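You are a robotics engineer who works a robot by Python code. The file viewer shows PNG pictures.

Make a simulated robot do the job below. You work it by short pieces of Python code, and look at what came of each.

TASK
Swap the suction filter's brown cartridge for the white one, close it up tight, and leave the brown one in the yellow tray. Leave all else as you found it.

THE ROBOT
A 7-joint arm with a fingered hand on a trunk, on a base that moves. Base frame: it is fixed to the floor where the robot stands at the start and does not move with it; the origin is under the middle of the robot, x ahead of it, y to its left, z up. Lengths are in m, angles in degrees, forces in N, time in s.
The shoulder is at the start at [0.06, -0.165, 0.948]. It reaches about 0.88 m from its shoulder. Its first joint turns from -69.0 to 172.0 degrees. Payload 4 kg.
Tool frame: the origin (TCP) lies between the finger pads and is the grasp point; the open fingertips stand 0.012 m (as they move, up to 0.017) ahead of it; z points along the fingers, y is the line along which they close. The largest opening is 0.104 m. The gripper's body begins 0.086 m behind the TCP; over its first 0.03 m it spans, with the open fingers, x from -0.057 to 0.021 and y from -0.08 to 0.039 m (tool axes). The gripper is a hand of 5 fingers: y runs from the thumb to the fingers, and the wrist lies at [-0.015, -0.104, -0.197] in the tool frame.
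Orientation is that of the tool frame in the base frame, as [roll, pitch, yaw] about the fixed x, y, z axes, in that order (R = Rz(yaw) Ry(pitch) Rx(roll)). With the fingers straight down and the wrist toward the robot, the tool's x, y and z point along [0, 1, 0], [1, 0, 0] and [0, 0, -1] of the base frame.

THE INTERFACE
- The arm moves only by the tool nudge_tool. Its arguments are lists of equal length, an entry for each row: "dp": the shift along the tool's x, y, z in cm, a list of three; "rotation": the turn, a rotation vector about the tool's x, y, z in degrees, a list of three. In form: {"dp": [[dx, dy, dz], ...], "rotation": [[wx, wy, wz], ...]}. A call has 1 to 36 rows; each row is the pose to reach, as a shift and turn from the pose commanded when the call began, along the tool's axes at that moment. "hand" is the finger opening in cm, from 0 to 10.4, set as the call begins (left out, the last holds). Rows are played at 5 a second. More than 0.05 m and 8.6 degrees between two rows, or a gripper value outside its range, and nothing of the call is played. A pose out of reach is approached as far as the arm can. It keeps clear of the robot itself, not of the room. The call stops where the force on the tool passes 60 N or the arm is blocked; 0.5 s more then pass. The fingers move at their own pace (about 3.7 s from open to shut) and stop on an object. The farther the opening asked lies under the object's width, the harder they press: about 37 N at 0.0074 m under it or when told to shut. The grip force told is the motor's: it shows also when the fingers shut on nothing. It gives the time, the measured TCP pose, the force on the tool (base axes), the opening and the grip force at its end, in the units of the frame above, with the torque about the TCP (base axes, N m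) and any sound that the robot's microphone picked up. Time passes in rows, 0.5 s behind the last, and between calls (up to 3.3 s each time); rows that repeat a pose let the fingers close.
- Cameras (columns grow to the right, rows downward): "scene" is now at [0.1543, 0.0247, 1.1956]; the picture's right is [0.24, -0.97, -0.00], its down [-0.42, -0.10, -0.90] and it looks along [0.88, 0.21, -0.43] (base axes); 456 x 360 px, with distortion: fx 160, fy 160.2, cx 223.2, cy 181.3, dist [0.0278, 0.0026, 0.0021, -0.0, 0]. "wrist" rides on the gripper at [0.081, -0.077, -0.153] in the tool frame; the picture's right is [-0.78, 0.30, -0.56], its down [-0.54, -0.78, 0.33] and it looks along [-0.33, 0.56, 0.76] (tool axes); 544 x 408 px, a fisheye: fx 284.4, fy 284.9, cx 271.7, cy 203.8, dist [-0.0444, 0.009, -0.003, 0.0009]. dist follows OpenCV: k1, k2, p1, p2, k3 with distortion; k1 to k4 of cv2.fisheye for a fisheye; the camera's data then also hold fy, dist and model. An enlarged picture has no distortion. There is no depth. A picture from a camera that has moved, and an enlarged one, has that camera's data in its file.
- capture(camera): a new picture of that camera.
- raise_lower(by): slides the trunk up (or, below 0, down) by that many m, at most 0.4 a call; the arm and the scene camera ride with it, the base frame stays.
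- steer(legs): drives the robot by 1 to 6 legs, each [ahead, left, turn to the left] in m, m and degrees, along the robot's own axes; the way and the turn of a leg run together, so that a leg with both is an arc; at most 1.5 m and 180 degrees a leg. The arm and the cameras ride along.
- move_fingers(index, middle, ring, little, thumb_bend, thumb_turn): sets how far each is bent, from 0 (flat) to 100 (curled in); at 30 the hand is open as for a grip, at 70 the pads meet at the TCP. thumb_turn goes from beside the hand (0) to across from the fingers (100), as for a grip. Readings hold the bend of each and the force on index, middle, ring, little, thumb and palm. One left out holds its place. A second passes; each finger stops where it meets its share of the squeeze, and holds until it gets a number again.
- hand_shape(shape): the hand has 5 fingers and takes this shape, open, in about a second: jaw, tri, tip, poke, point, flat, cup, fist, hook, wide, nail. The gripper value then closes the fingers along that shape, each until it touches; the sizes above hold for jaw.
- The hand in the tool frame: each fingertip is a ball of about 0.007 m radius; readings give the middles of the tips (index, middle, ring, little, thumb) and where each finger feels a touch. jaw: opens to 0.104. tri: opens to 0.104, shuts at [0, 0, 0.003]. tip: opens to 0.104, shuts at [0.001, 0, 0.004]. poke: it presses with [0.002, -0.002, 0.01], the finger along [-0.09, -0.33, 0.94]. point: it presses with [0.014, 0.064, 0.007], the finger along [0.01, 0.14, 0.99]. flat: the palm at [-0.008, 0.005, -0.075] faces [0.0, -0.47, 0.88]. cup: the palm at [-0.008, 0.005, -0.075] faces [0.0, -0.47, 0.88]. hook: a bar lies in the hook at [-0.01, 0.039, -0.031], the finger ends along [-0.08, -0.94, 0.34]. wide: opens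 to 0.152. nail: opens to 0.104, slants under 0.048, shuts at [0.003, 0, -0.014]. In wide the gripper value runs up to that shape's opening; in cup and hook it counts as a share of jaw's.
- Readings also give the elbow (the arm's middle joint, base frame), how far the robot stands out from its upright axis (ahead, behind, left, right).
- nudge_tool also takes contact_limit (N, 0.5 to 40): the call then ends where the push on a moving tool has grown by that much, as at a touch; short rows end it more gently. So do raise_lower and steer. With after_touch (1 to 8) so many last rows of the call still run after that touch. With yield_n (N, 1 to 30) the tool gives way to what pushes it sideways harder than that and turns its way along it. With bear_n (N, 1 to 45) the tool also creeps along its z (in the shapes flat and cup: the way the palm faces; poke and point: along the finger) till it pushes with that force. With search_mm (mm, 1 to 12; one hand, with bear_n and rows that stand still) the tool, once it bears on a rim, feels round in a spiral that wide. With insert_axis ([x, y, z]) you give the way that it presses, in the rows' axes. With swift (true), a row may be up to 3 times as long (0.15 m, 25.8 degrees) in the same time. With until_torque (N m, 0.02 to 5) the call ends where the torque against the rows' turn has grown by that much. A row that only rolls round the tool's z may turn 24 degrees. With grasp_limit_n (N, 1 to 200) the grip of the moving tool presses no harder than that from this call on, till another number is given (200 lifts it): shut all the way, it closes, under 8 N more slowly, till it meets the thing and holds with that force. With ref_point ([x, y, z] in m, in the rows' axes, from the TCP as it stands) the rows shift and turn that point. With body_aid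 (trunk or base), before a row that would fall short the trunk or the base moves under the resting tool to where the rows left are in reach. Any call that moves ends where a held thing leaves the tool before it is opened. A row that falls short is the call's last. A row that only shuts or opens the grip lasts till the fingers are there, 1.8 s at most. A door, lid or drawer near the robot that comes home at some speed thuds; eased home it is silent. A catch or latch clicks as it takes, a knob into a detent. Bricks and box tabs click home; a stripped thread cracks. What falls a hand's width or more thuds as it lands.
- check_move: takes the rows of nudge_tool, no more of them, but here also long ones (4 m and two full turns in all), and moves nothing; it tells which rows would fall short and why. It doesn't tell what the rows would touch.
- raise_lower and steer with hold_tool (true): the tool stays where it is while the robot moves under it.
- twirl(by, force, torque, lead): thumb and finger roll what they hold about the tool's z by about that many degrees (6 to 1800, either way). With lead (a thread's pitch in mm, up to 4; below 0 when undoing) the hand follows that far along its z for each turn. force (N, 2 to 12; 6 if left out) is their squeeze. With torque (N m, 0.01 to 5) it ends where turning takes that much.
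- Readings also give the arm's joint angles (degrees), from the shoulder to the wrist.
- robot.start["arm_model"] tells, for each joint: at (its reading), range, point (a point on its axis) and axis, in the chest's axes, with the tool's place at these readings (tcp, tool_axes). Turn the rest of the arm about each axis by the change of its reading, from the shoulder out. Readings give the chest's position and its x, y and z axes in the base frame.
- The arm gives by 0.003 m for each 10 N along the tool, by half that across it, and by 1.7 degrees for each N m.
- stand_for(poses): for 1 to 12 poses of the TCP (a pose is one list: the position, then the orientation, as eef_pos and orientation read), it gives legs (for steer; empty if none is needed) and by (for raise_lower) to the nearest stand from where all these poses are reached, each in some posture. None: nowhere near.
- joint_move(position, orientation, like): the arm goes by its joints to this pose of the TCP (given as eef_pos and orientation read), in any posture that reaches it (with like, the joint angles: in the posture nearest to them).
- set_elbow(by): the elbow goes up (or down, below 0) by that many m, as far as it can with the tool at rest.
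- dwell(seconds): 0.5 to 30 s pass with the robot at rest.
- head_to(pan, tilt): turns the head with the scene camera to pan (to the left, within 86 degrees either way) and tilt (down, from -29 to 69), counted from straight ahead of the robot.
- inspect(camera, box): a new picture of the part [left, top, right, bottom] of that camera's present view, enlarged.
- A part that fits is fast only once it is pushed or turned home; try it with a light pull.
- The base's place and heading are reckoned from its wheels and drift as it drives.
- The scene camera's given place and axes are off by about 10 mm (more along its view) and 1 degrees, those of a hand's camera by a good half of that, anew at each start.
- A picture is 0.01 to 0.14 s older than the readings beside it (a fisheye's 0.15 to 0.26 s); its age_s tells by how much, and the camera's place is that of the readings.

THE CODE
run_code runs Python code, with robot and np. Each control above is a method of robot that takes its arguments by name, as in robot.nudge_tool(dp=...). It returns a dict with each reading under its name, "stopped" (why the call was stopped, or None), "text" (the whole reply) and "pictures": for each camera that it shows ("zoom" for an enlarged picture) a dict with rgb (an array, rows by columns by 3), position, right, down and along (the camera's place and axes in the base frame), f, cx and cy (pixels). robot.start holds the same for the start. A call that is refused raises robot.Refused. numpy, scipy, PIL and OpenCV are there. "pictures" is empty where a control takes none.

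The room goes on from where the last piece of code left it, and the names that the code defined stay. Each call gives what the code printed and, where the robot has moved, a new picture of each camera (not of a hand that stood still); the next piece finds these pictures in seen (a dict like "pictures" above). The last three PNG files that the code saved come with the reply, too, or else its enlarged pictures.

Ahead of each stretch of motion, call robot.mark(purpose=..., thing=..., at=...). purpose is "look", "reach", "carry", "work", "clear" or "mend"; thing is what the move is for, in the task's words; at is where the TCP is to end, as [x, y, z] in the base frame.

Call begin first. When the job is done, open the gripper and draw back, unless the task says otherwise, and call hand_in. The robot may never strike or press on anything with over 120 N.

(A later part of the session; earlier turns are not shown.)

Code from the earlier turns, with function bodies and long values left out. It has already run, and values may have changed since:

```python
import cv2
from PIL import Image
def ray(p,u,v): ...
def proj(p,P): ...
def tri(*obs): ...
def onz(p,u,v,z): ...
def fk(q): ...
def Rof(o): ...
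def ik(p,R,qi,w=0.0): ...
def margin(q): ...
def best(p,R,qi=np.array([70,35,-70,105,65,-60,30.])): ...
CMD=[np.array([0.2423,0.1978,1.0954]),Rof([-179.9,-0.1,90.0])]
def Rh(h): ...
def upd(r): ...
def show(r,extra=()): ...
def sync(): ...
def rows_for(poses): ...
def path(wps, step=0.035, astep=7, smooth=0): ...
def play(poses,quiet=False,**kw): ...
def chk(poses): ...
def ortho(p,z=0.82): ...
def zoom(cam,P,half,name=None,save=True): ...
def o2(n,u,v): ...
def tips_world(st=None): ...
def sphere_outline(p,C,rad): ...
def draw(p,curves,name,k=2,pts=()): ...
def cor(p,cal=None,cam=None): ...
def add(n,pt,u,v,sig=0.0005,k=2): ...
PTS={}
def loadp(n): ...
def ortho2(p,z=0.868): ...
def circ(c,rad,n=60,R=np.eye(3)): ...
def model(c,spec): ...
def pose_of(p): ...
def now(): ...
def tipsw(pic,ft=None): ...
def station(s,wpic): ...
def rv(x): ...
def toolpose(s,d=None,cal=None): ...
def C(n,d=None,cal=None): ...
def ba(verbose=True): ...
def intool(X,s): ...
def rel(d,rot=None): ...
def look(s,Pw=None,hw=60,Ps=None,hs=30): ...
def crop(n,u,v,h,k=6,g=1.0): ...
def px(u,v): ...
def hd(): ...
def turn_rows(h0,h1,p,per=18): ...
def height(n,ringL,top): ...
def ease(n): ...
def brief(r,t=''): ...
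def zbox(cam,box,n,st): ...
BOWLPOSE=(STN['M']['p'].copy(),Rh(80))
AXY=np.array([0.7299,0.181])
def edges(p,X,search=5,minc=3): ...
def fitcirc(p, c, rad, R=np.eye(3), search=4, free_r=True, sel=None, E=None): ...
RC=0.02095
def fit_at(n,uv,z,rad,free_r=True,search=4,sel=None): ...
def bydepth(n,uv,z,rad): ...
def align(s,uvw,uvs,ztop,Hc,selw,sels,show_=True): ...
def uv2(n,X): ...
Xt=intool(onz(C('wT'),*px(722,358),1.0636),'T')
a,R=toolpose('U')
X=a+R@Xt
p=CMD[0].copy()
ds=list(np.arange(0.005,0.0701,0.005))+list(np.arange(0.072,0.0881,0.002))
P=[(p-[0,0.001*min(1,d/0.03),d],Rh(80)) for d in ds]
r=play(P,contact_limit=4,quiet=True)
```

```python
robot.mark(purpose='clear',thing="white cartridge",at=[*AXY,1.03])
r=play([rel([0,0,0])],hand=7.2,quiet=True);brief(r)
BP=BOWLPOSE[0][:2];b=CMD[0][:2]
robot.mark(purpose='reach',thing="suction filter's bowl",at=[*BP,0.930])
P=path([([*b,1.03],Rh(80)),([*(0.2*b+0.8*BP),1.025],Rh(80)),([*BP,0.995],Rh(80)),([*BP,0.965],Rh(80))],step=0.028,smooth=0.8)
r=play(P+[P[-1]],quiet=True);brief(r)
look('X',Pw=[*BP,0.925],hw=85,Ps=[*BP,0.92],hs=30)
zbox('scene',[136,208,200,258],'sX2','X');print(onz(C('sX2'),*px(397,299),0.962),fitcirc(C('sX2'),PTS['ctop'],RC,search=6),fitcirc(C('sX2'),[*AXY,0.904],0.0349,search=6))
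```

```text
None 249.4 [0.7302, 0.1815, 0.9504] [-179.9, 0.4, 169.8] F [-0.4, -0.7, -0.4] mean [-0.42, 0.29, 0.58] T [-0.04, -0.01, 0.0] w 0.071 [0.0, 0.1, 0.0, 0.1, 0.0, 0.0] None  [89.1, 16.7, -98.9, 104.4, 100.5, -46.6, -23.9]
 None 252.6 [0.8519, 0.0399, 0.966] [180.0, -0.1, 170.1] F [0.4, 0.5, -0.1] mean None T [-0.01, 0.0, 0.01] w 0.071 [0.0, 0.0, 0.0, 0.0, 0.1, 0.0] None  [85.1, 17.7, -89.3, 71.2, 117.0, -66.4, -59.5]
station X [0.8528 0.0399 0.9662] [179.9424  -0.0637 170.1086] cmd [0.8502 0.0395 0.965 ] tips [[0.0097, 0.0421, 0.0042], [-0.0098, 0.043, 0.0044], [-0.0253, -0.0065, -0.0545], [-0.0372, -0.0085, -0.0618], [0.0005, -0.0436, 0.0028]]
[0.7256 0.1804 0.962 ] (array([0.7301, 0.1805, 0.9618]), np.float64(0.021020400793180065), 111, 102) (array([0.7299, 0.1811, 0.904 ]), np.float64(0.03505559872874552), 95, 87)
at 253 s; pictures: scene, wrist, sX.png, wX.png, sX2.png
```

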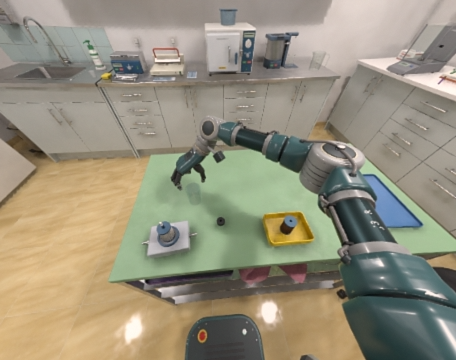

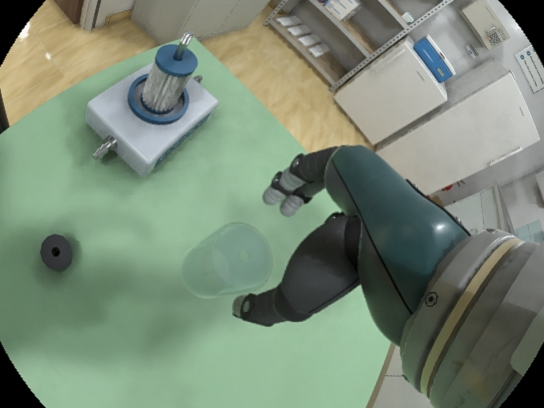

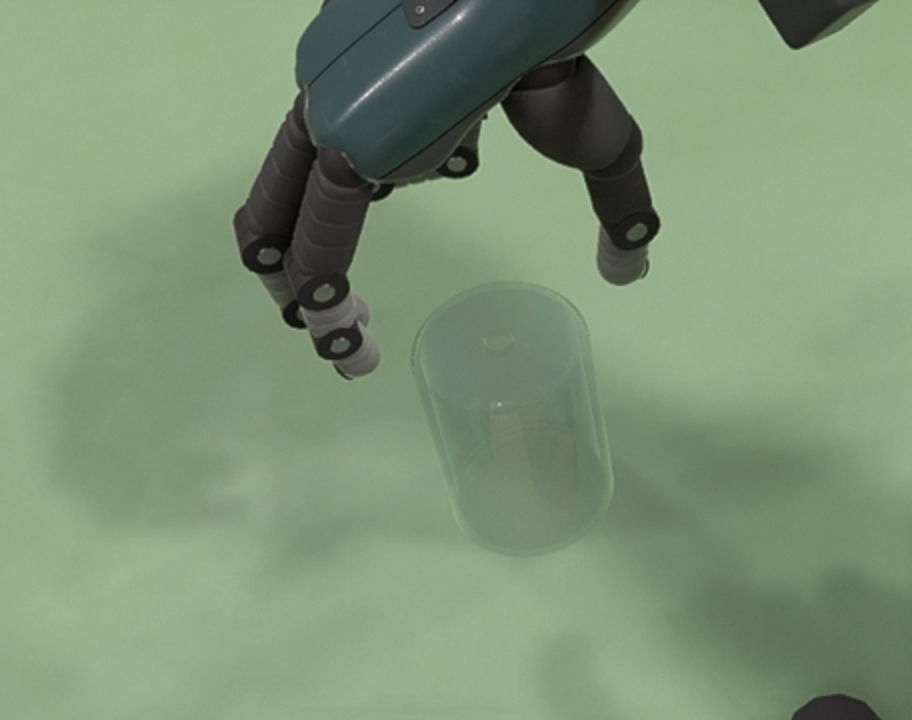

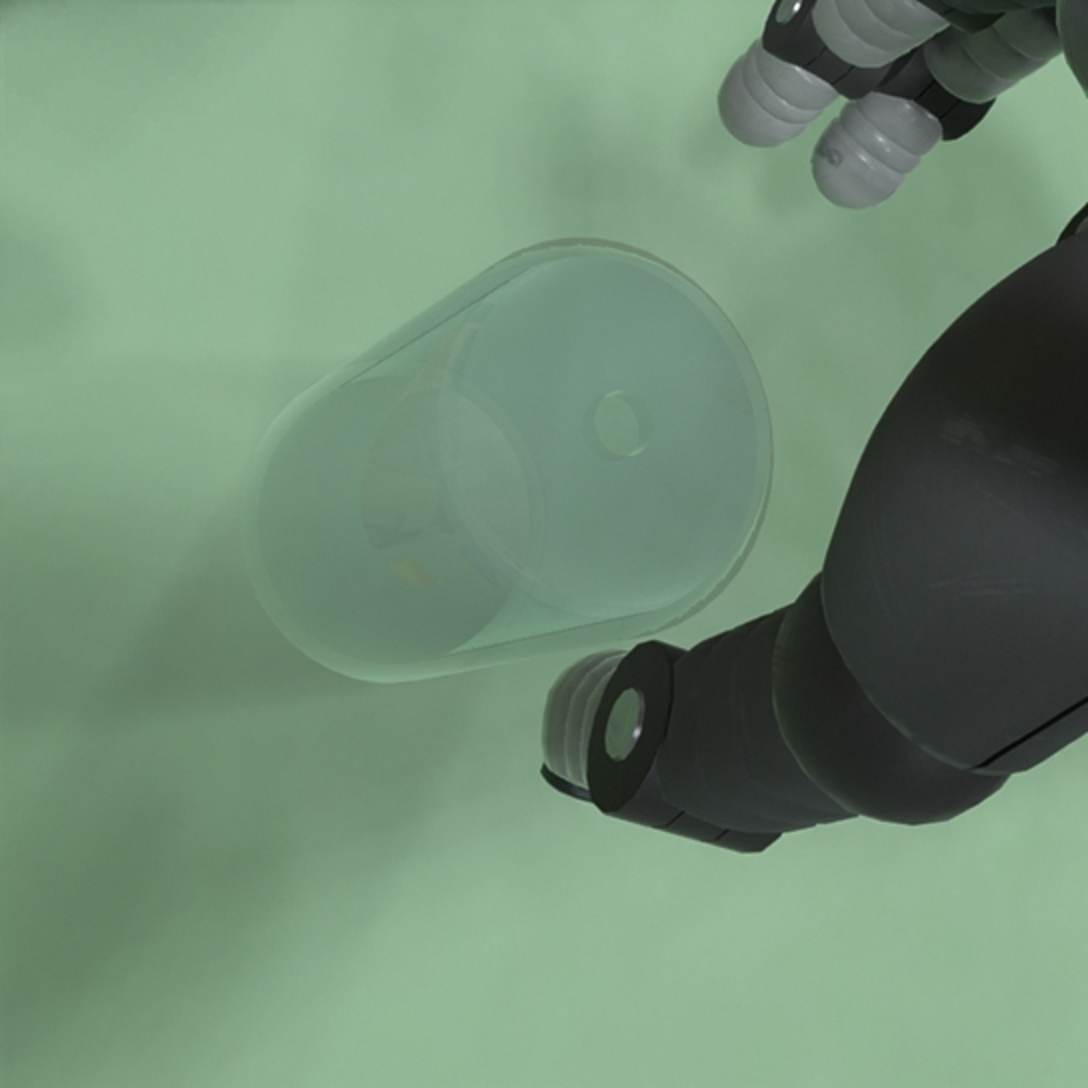

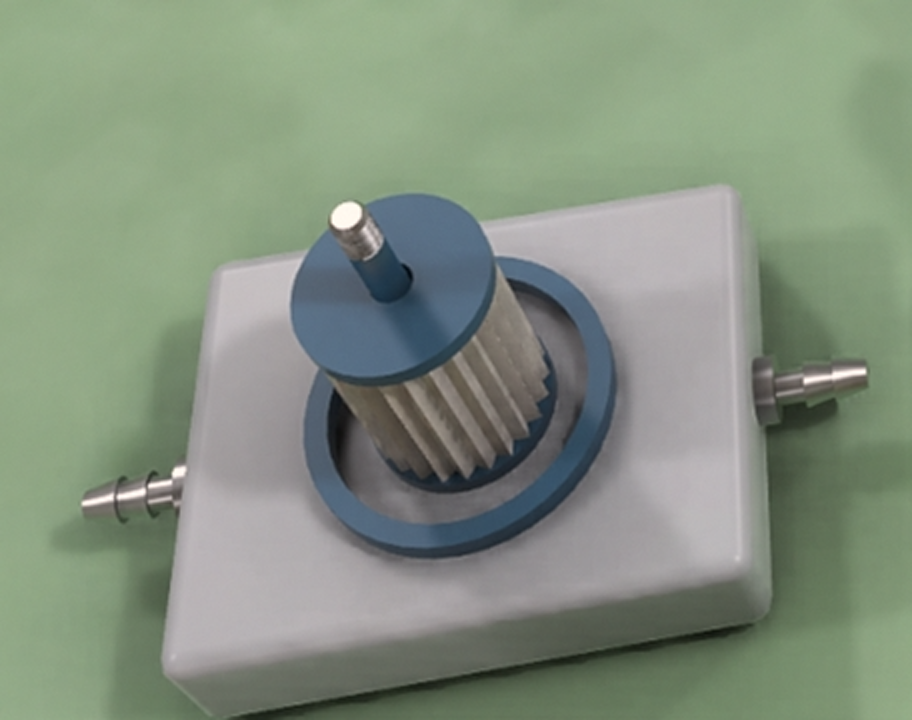

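```python
X=onz(C('wX'),*px(623,423),0.9435);X2=onz(C('sX'),*px(498,341),0.9435);print(X,X2,intool(X,'X'),intool(onz(C('wM'),*px(698,383),0.9435),'M'))
a,R=toolpose('X');d=(X+X2)/2-R@[0,-0.0005,-0.0135]-a;print(d)
r=play(path([(CMD[0]+d,Rh(80))],step=0.013),quiet=True);brief(r)
r=play([rel([0,0,0])]*2,hand=0,grasp_limit_n=12,quiet=True);brief(r)
look('Y',Pw=[*BP,0.91],hw=85,Ps=[*BP,0.91],hs=30)
```

```text
[0.8488 0.0377 0.9435] [0.8497 0.0393 0.9435] [ 0.0035 -0.0029  0.0227] [-0.0009  0.0006 -0.0132]
[-0.0035 -0.0009 -0.0362]
 None 253.8 [0.8487, 0.0381, 0.9302] [180.0, -0.1, 170.1] F [-0.5, 0.2, 0.3] mean None T [0.02, -0.04, 0.02] w 0.071 [0.1, 0.0, 0.1, 0.0, 0.0, 0.1] None  [81.4, 18.0, -89.7, 71.1, 114.9, -64.2, -61.1]
 None 255.5 [0.8485, 0.0381, 0.9303] [180.0, -0.1, 170.1] F [-0.2, 0.8, 0.4] mean [0.07, -0.19, -0.09] T [0.0, 0.01, -0.03] w 0.05 [5.7, 6.0, 0.1, 0.0, 11.4, 0.1] [[0.0072, 0.0272, 0.0041], [-0.0071, 0.0282, 0.0036], None, None, [0.0006, -0.0297, 0.0029]]  [81.4, 18.0, -89.7, 71.1, 114.8, -64.2, -61.1]
station Y [0.8487 0.0386 0.929 ] [179.9179  -0.0608 170.0727] cmd [0.8467 0.0386 0.9288] tips [[0.0088, 0.031, 0.0042], [-0.0093, 0.0317, 0.0041], [-0.0242, -0.0072, -0.0607], [-0.0365, -0.0076, -0.0668], [0.0006, -0.034, 0.0034]]
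at 256 s; pictures: scene, wrist, sY.png, wY.png
```

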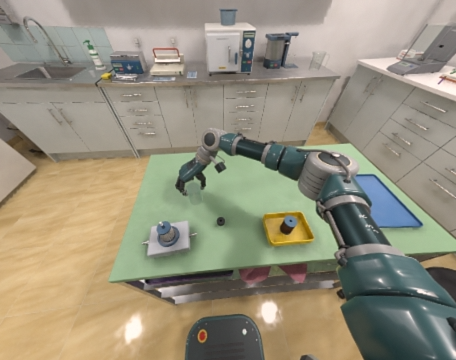

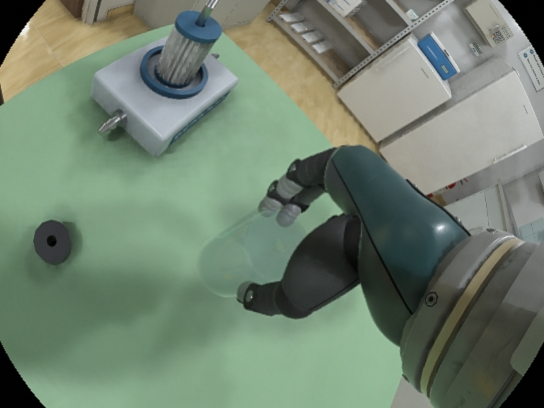

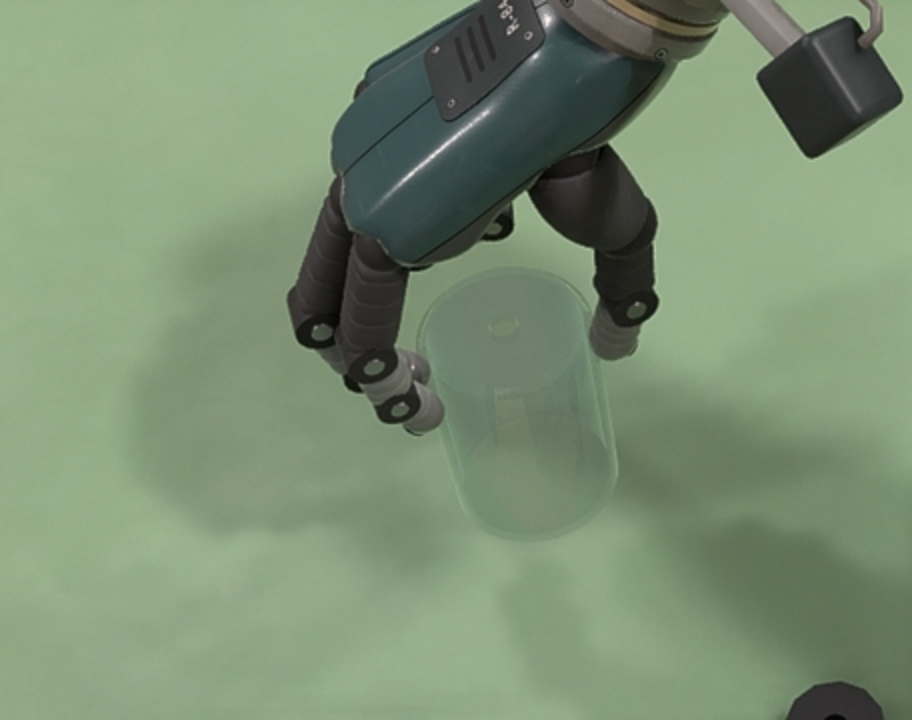

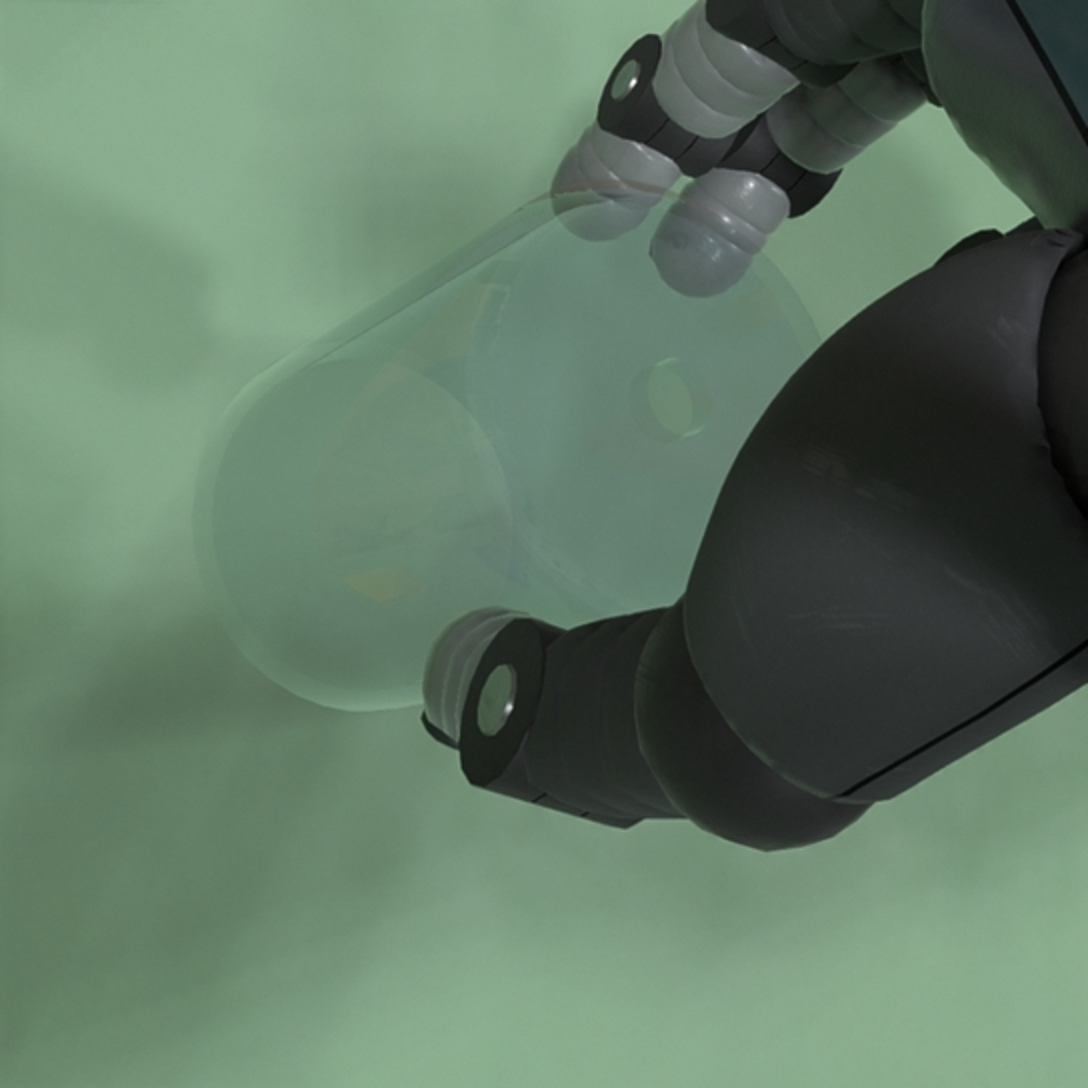

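```python
zbox('wrist',[15,208,85,278],'wYn','Y')
robot.mark(purpose='carry',thing="suction filter's bowl",at=[*AXY,0.968])
b=CMD[0][:2]
P=path([([*b,1.05],Rh(80)),([*(0.25*AXY+0.75*b),1.088],Rh(80)),([*AXY,1.088],Rh(80)),([*AXY,1.045],Rh(80))],step=0.025,smooth=0.7)
r=play(P,quiet=True);brief(r)
e=np.array(r['eef_pos'])-CMD[0];p=np.array([*AXY,1.045])-0.7*e
r=play([(p-[0,0,d],Rh(80)) for d in list(np.arange(0.005,0.0551,0.005))+[0.057,0.057,0.057]],contact_limit=3,quiet=True);brief(r)
look('Z',Pw=[*AXY,0.965],hw=75,Ps=[*AXY,0.97],hs=30)
```

```text
None 259.6 [0.731, 0.1795, 1.0451] [180.0, -0.1, 170.1] F [0.1, -0.2, -0.2] mean None T [0.0, -0.02, 0.04] w 0.0492 [5.8, 4.9, 0.1, 0.0, 11.4, 0.0] [[0.0068, 0.0267, 0.0045], [-0.0074, 0.028, 0.0038], None, None, [0.0001, -0.0286, 0.0032]]  [97.2, 17.6, -91.5, 104.7, 110.5, -54.2, -23.4]
 None 262.6 [0.7301, 0.1805, 0.9886] [180.0, -0.1, 170.1] F [0.2, -0.1, -0.4] mean [-0.03, -0.2, -0.58] T [-0.01, 0.0, 0.02] w 0.0493 [5.9, 5.8, 0.0, 0.0, 11.6, 0.0] [[0.0075, 0.0276, 0.0037], [-0.0065, 0.0276, 0.0039], None, None, [0.0002, -0.029, 0.0027]]  [92.0, 17.2, -96.3, 105.0, 104.5, -49.2, -24.0]
station Z [0.7298 0.1814 0.9884] [179.9516  -0.0929 170.0779] cmd [0.7291 0.182  0.9879] tips [[0.0088, 0.031, 0.0042], [-0.0088, 0.0331, 0.0043], [-0.025, -0.0038, -0.0661], [-0.0366, -0.0053, -0.0706], [0.0006, -0.034, 0.0034]]
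at 263 s; pictures: scene, wrist, wYn.png, sZ.png, wZ.png
```

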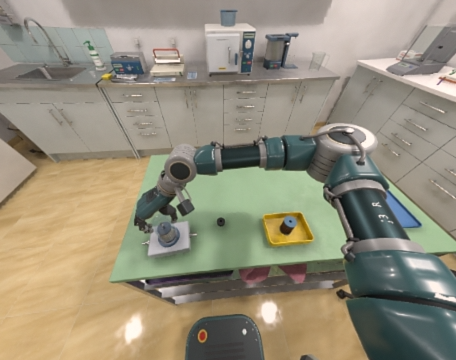

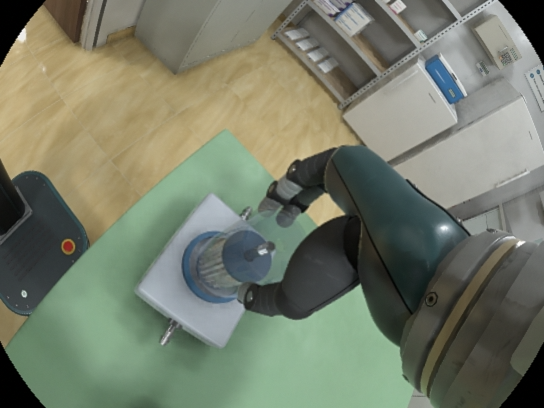

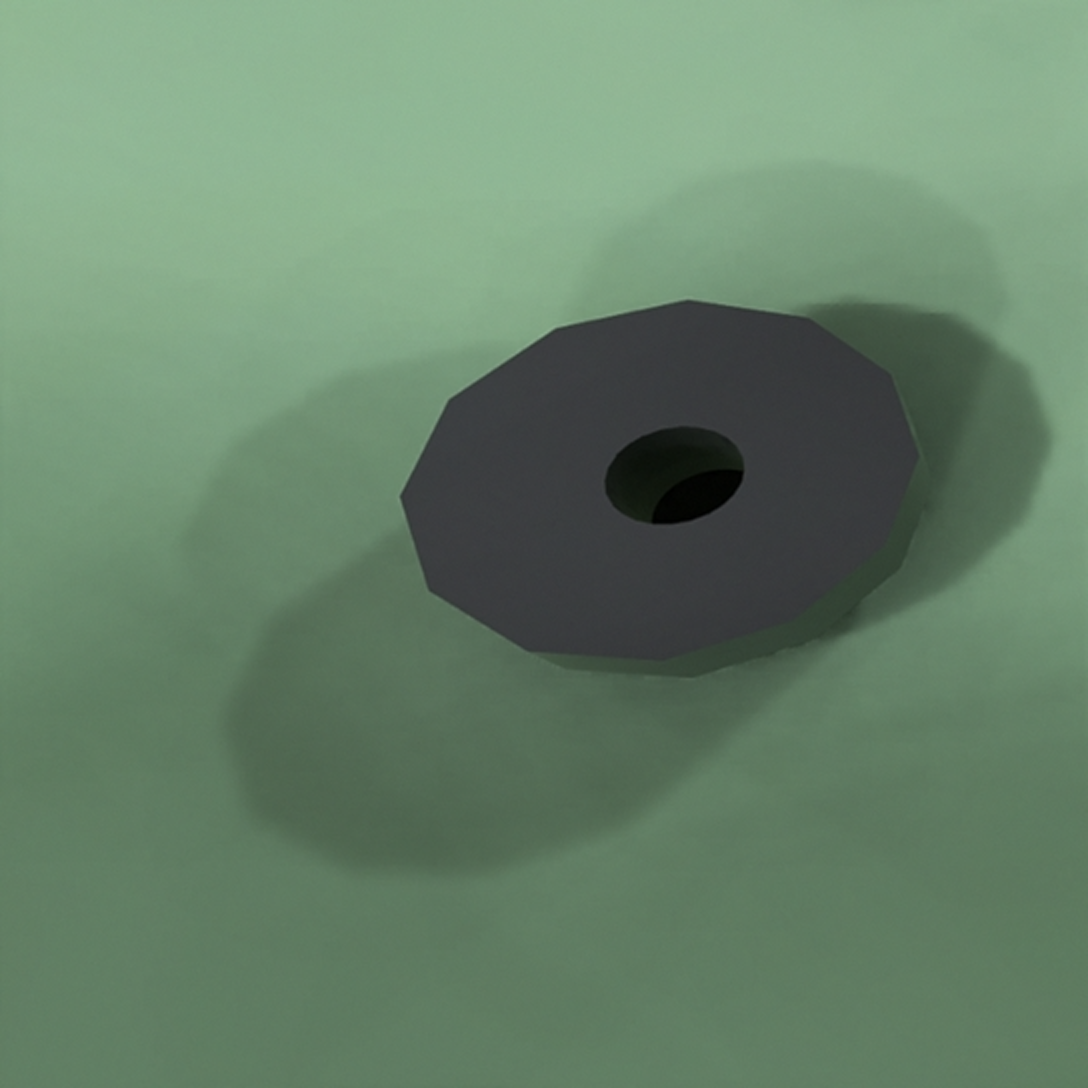

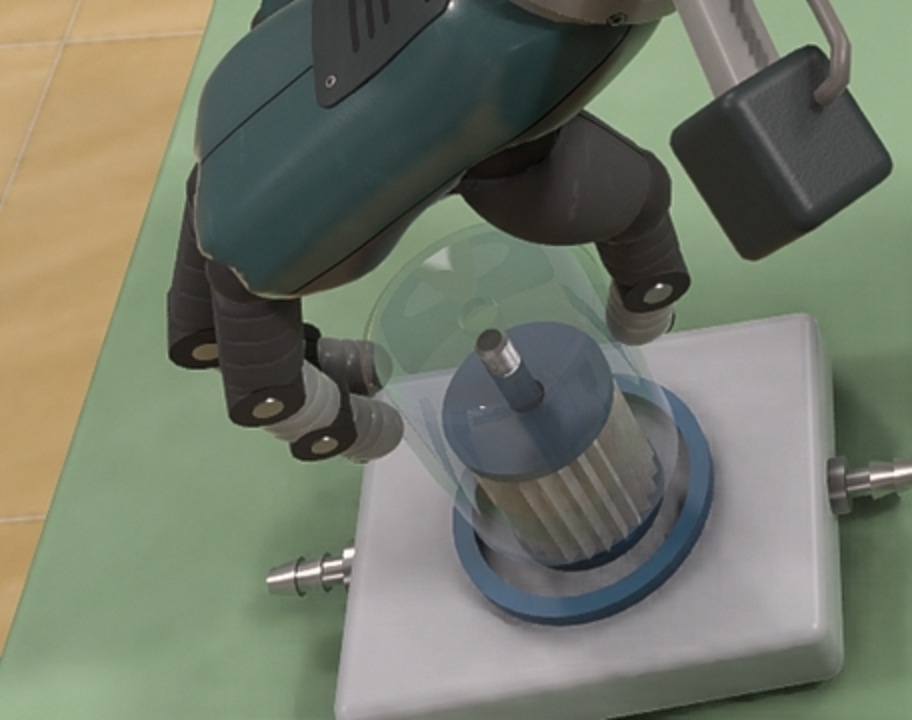

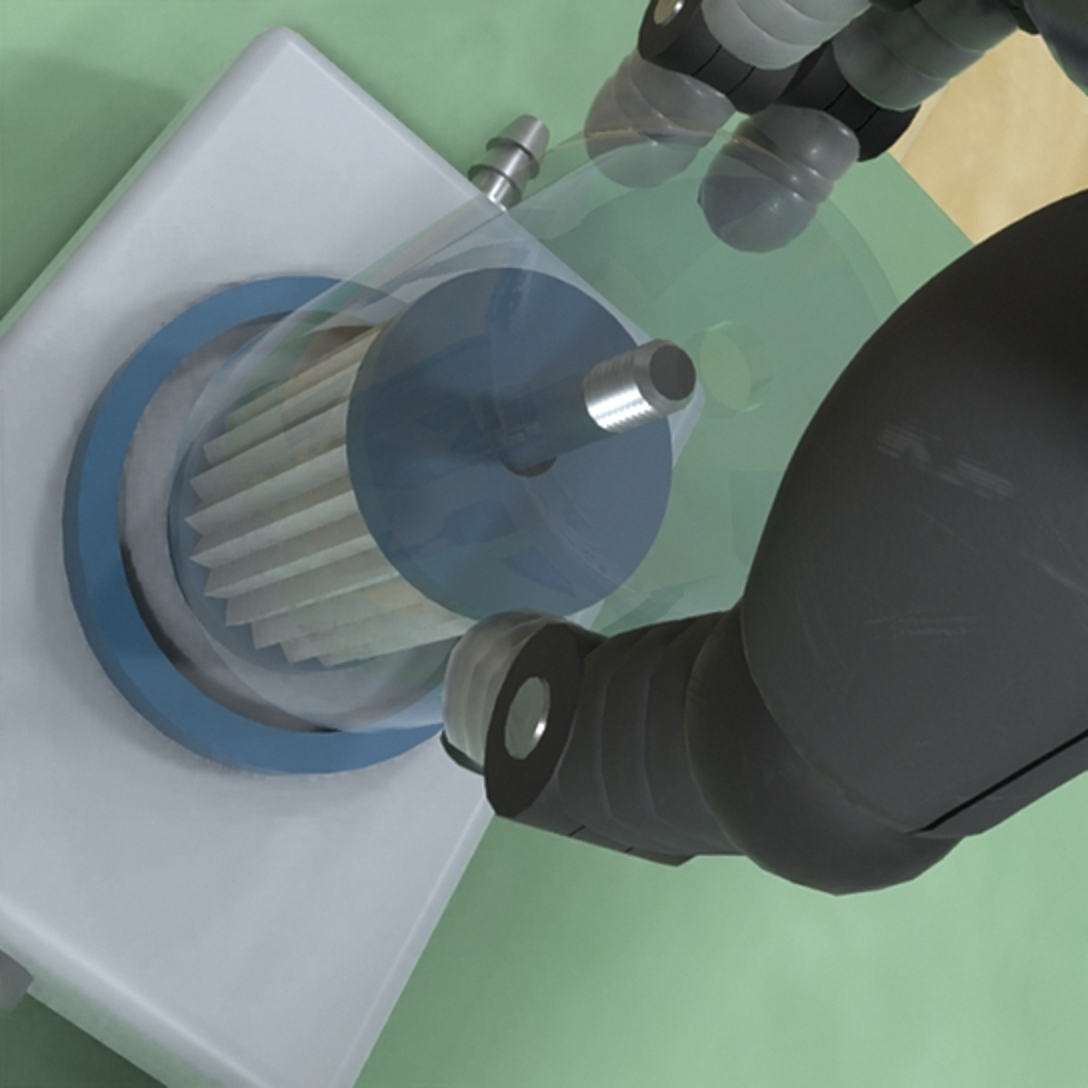

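```python
for n,h,t,sel in (('wZ',(726,366),(672,372),lambda u,v:u<430 and v>380),('sZ',(479,316),(490,340),lambda u,v:v>440)):
    p=C(n);ring=fitcirc(p,[*AXY,0.904],0.0349,search=4);rod=onz(p,*px(*t),0.993);hole=onz(p,*px(*h),1.0015)
    bt=fitcirc(p,[*hole[:2],0.919],0.0285,search=5,free_r=True,sel=sel)
    print(n,'ring',*ring,'rod',rod,'hole-rod',(hole-rod)[:2]*1000,'rim-ring',(bt[0]-ring[0])[:2]*1000,*bt[1:])
    draw(p,[circ([*ring[0][:2],0.919],0.0285),circ([*rod[:2],1.003],0.0045),circ([*rod[:2],1.0],0.0045)],n+'_fit')
p=C('wK');print(fitcirc(p,[*AXY,0.904],0.0349,search=6))
p=C('wY');h=onz(p,*px(670,398),0.942);print(h,fitcirc(p,[*h[:2],0.859],0.0285,search=6,sel=lambda u,v:u<400 and v>400))
```

```text
wZ ring [0.7306 0.1818 0.904 ] 0.03511392845214141 79 71 rod [0.7308 0.1825 0.993 ] hole-rod [ 1.1813 -0.9384] rim-ring [-0.4828 -1.7096] 0.027175534682765602 25 16
sZ ring [0.7301 0.1812 0.904 ] 0.035034085850453 92 80 rod [0.73   0.1809 0.993 ] hole-rod [ 2.0845 -0.369 ] rim-ring [ 1.3928 -1.3248] 0.028884161885459433 49 35
(array([0.7298, 0.1804, 0.904 ]), np.float64(0.03570200166560475), 42, 21)
[0.8507 0.0387 0.942 ] (array([0.8514, 0.0384, 0.859 ]), np.float64(0.02910339732839316), 36, 36)
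at 263 s; pictures: wZ_fit.png, sZ_fit.png
```

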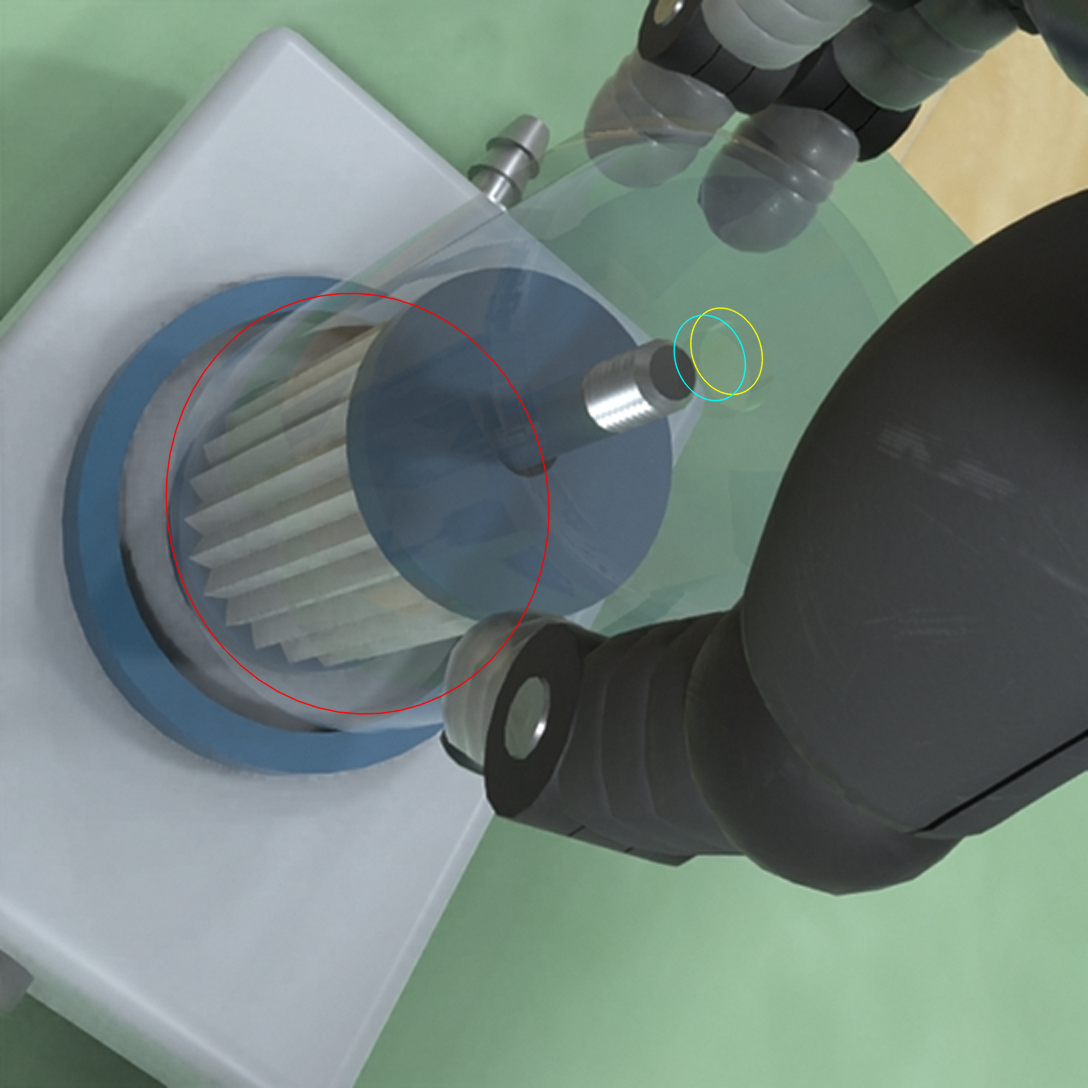

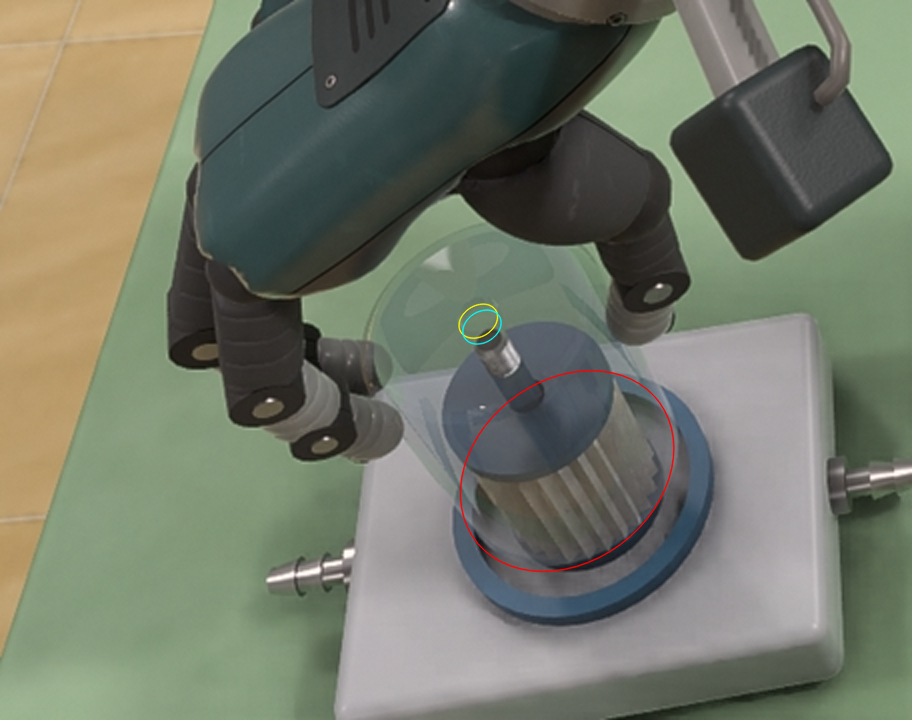

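```python
p=CMD[0]+[-0.0013,0.0010,0]
r=play([(p-[0,0,d],Rh(80)) for d in np.arange(0.001,0.0271,0.002)],contact_limit=3,quiet=True);brief(r)
look('a',Pw=[*AXY,0.96],hw=85,hs=34)
```

```text
stopped in row 11: the force on the tool changed by as much as was asked; the commanded pose now lies on the row's line, as far along as the tool got 265.2 [0.7286, 0.182, 0.9726] [180.0, 0.0, 170.1] F [-0.8, 0.0, 0.8] mean None T [-0.03, 0.03, 0.0] w 0.0496 [5.6, 5.9, 0.0, 0.1, 11.7, 0.0] [[0.0068, 0.0262, 0.004], [-0.0072, 0.0283, 0.0036], None, None, [0.0008, -0.0293, 0.0032]]  [90.4, 16.9, -97.3, 104.9, 102.7, -48.2, -23.9]
station a [0.7285 0.183  0.9724] [179.9474  -0.0293 170.0961] cmd [0.7286 0.182  0.9726] tips [[0.0088, 0.031, 0.0042], [-0.0088, 0.0331, 0.0043], [-0.025, -0.0038, -0.0661], [-0.0366, -0.0053, -0.0706], [0.0016, -0.0357, 0.0035]]
at 265 s; pictures: scene, wrist, sa.png, wa.png
```

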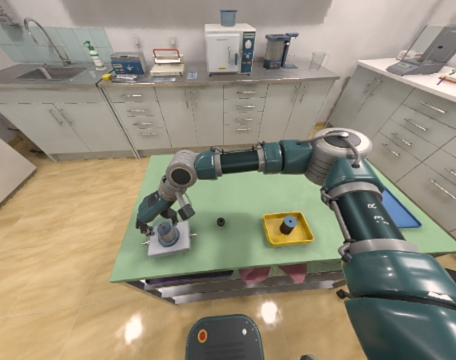

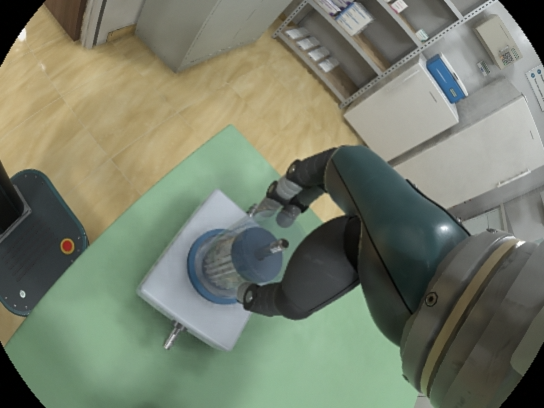

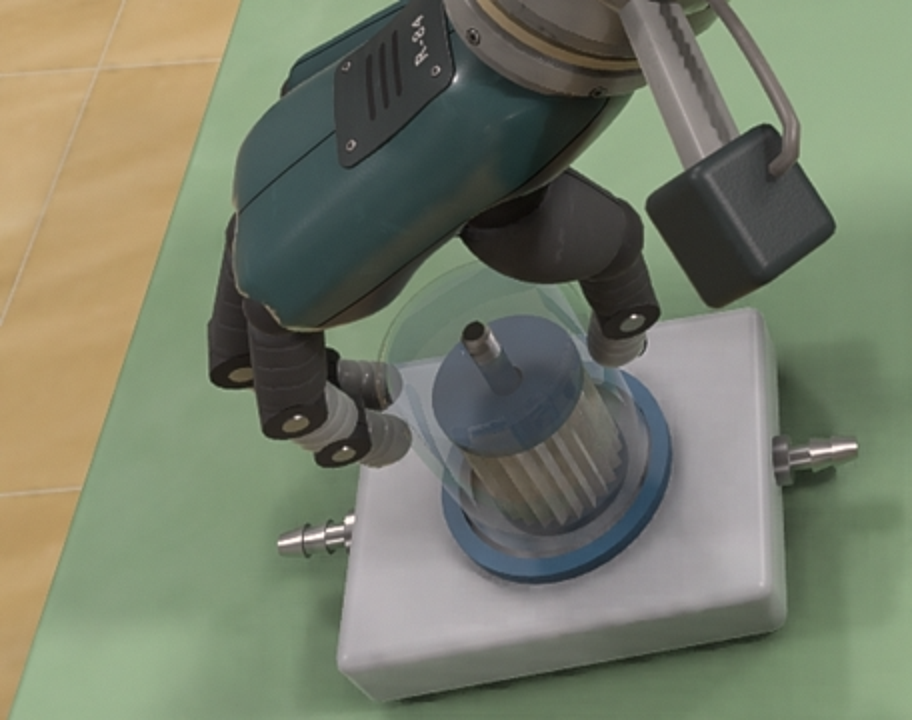

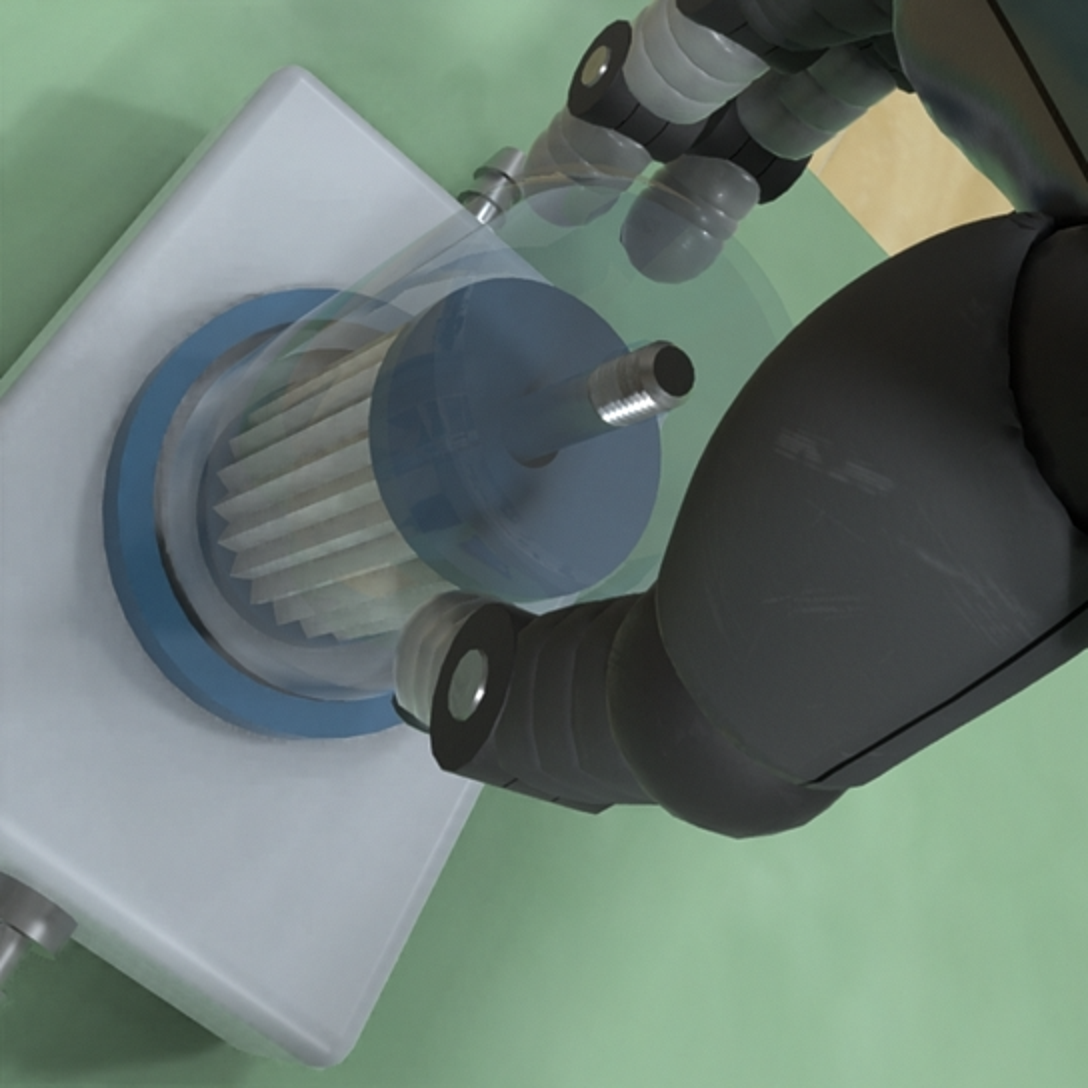

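```python
a=zoom('wrist',[*AXY,0.904],48,'wa2',False);a['st']='a';b=zoom('scene',[*AXY,0.904],30,'sa2',False);b['st']='a'
for n in ('wa2','sa2'):
    p=C(n);ring=fitcirc(p,[*AXY,0.904],0.0297,search=8);print(n,ring,fitcirc(p,ring[0],0.0349,search=3))
    # top view of the plane of the ring's top
    g=np.linspace(-0.04,0.04,800);xx,yy=np.meshgrid(g,g[::-1]);X=np.stack([xx+AXY[0],yy+AXY[1],0*xx+0.904],-1)
    uv=proj(p,X.reshape(-1,3)).reshape(800,800,2).astype(np.float32);im=cv2.remap(np.array(p['rgb']),uv[...,0],uv[...,1],cv2.INTER_CUBIC)
    lab=cv2.cvtColor(im,cv2.COLOR_RGB2LAB);lab[...,0]=cv2.createCLAHE(3,(6,6)).apply(lab[...,0]);Image.fromarray(cv2.cvtColor(lab,cv2.COLOR_LAB2RGB)).save(n+'_top.png')
```

```text
wa2 (array([0.7297, 0.1815, 0.904 ]), np.float64(0.029674915931355215), 75, 69) (array([0.7297, 0.1815, 0.904 ]), np.float64(0.03491026931435975), 75, 74)
sa2 (array([0.7301, 0.1812, 0.904 ]), np.float64(0.029782398855281497), 80, 58) (array([0.73  , 0.1812, 0.904 ]), np.float64(0.03504186396205423), 98, 81)
at 265 s; pictures: wa2_top.png, sa2_top.png
```

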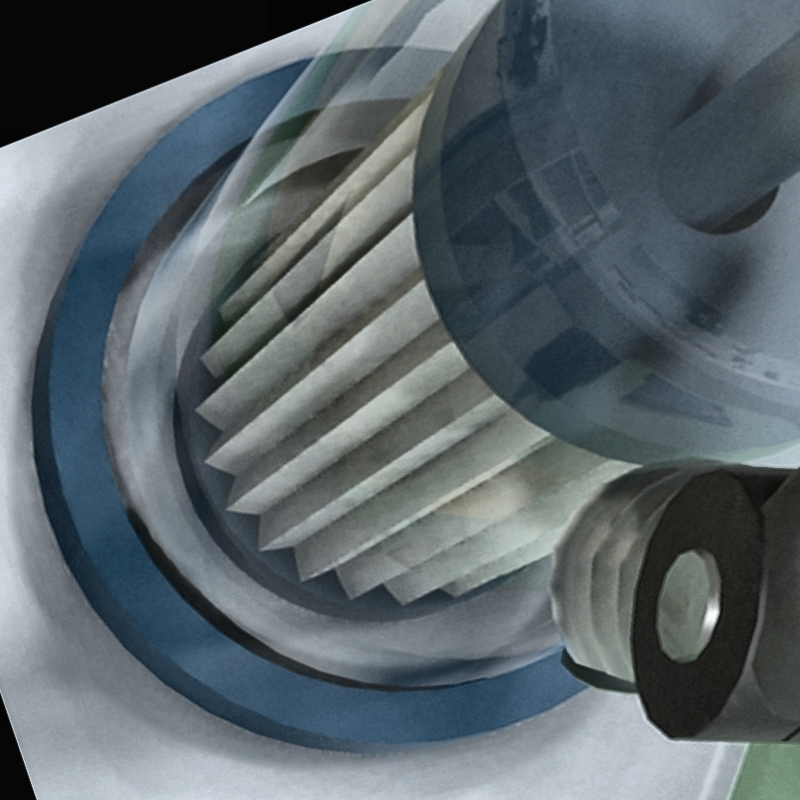

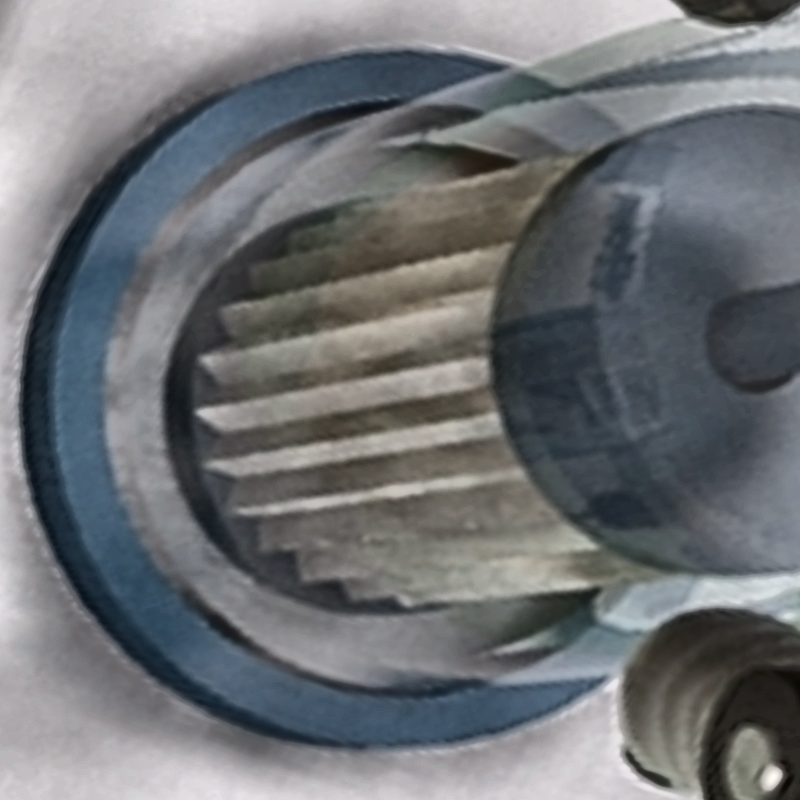

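```python
piv=CMD[0]+[0,0,0.013];Rw=rv([0.005,0.0205,0]);R1=Rw@CMD[1];p=piv+Rw@(CMD[0]-piv)
P=[(p+[0,0,0.001],R1)]+[(p-[0,0,d],R1) for d in np.arange(0.0,0.0106,0.0015)]
r=play(P,contact_limit=4,quiet=True);brief(r)
look('b',Pw=[*AXY,0.96],hw=85,hs=34)
def topview(n,z=0.904):
    p=C(n);g=np.linspace(-0.04,0.04,800);xx,yy=np.meshgrid(g,g[::-1]);X=np.stack([xx+AXY[0],yy+AXY[1],0*xx+z],-1)
    uv=proj(p,X.reshape(-1,3)).reshape(800,800,2).astype(np.float32);im=cv2.remap(np.array(p['rgb']),uv[...,0],uv[...,1],cv2.INTER_CUBIC)
    lab=cv2.cvtColor(im,cv2.COLOR_RGB2LAB);lab[...,0]=cv2.createCLAHE(3,(6,6)).apply(lab[...,0]);return cv2.cvtColor(lab,cv2.COLOR_LAB2RGB)
a=zoom('wrist',[*AXY,0.904],56,'wb2',False);a['st']='b'
Image.fromarray(np.hstack([topview('wK'),topview('wb2')])).save('top.png')
```

```text
stopped in row 7: the force on the tool changed by as much as was asked; the commanded pose now lies on the row's line, as far along as the tool got 267.1 [0.7276, 0.1836, 0.9707] [179.9, -1.2, 170.2] F [-0.3, -0.4, 0.8] mean None T [0.03, -0.02, -0.03] w 0.0488 [5.1, 5.1, 0.0, 0.0, 11.2, 0.0] [[0.0072, 0.0265, 0.0041], [-0.008, 0.0274, 0.0041], None, None, [-0.0009, -0.0287, 0.0027]]  [89.8, 16.8, -97.0, 104.1, 103.6, -49.0, -24.5]
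station b [0.7272 0.1831 0.9704] [179.8914  -1.205  170.1158] cmd [0.7276 0.1836 0.9707] tips [[0.0088, 0.031, 0.0042], [-0.0109, 0.0312, 0.0035], [-0.025, -0.0038, -0.0661], [-0.0366, -0.0053, -0.0706], [-0.0015, -0.0351, 0.0028]]
at 267 s; pictures: scene, wrist, sb.png, wb.png, top.png
```

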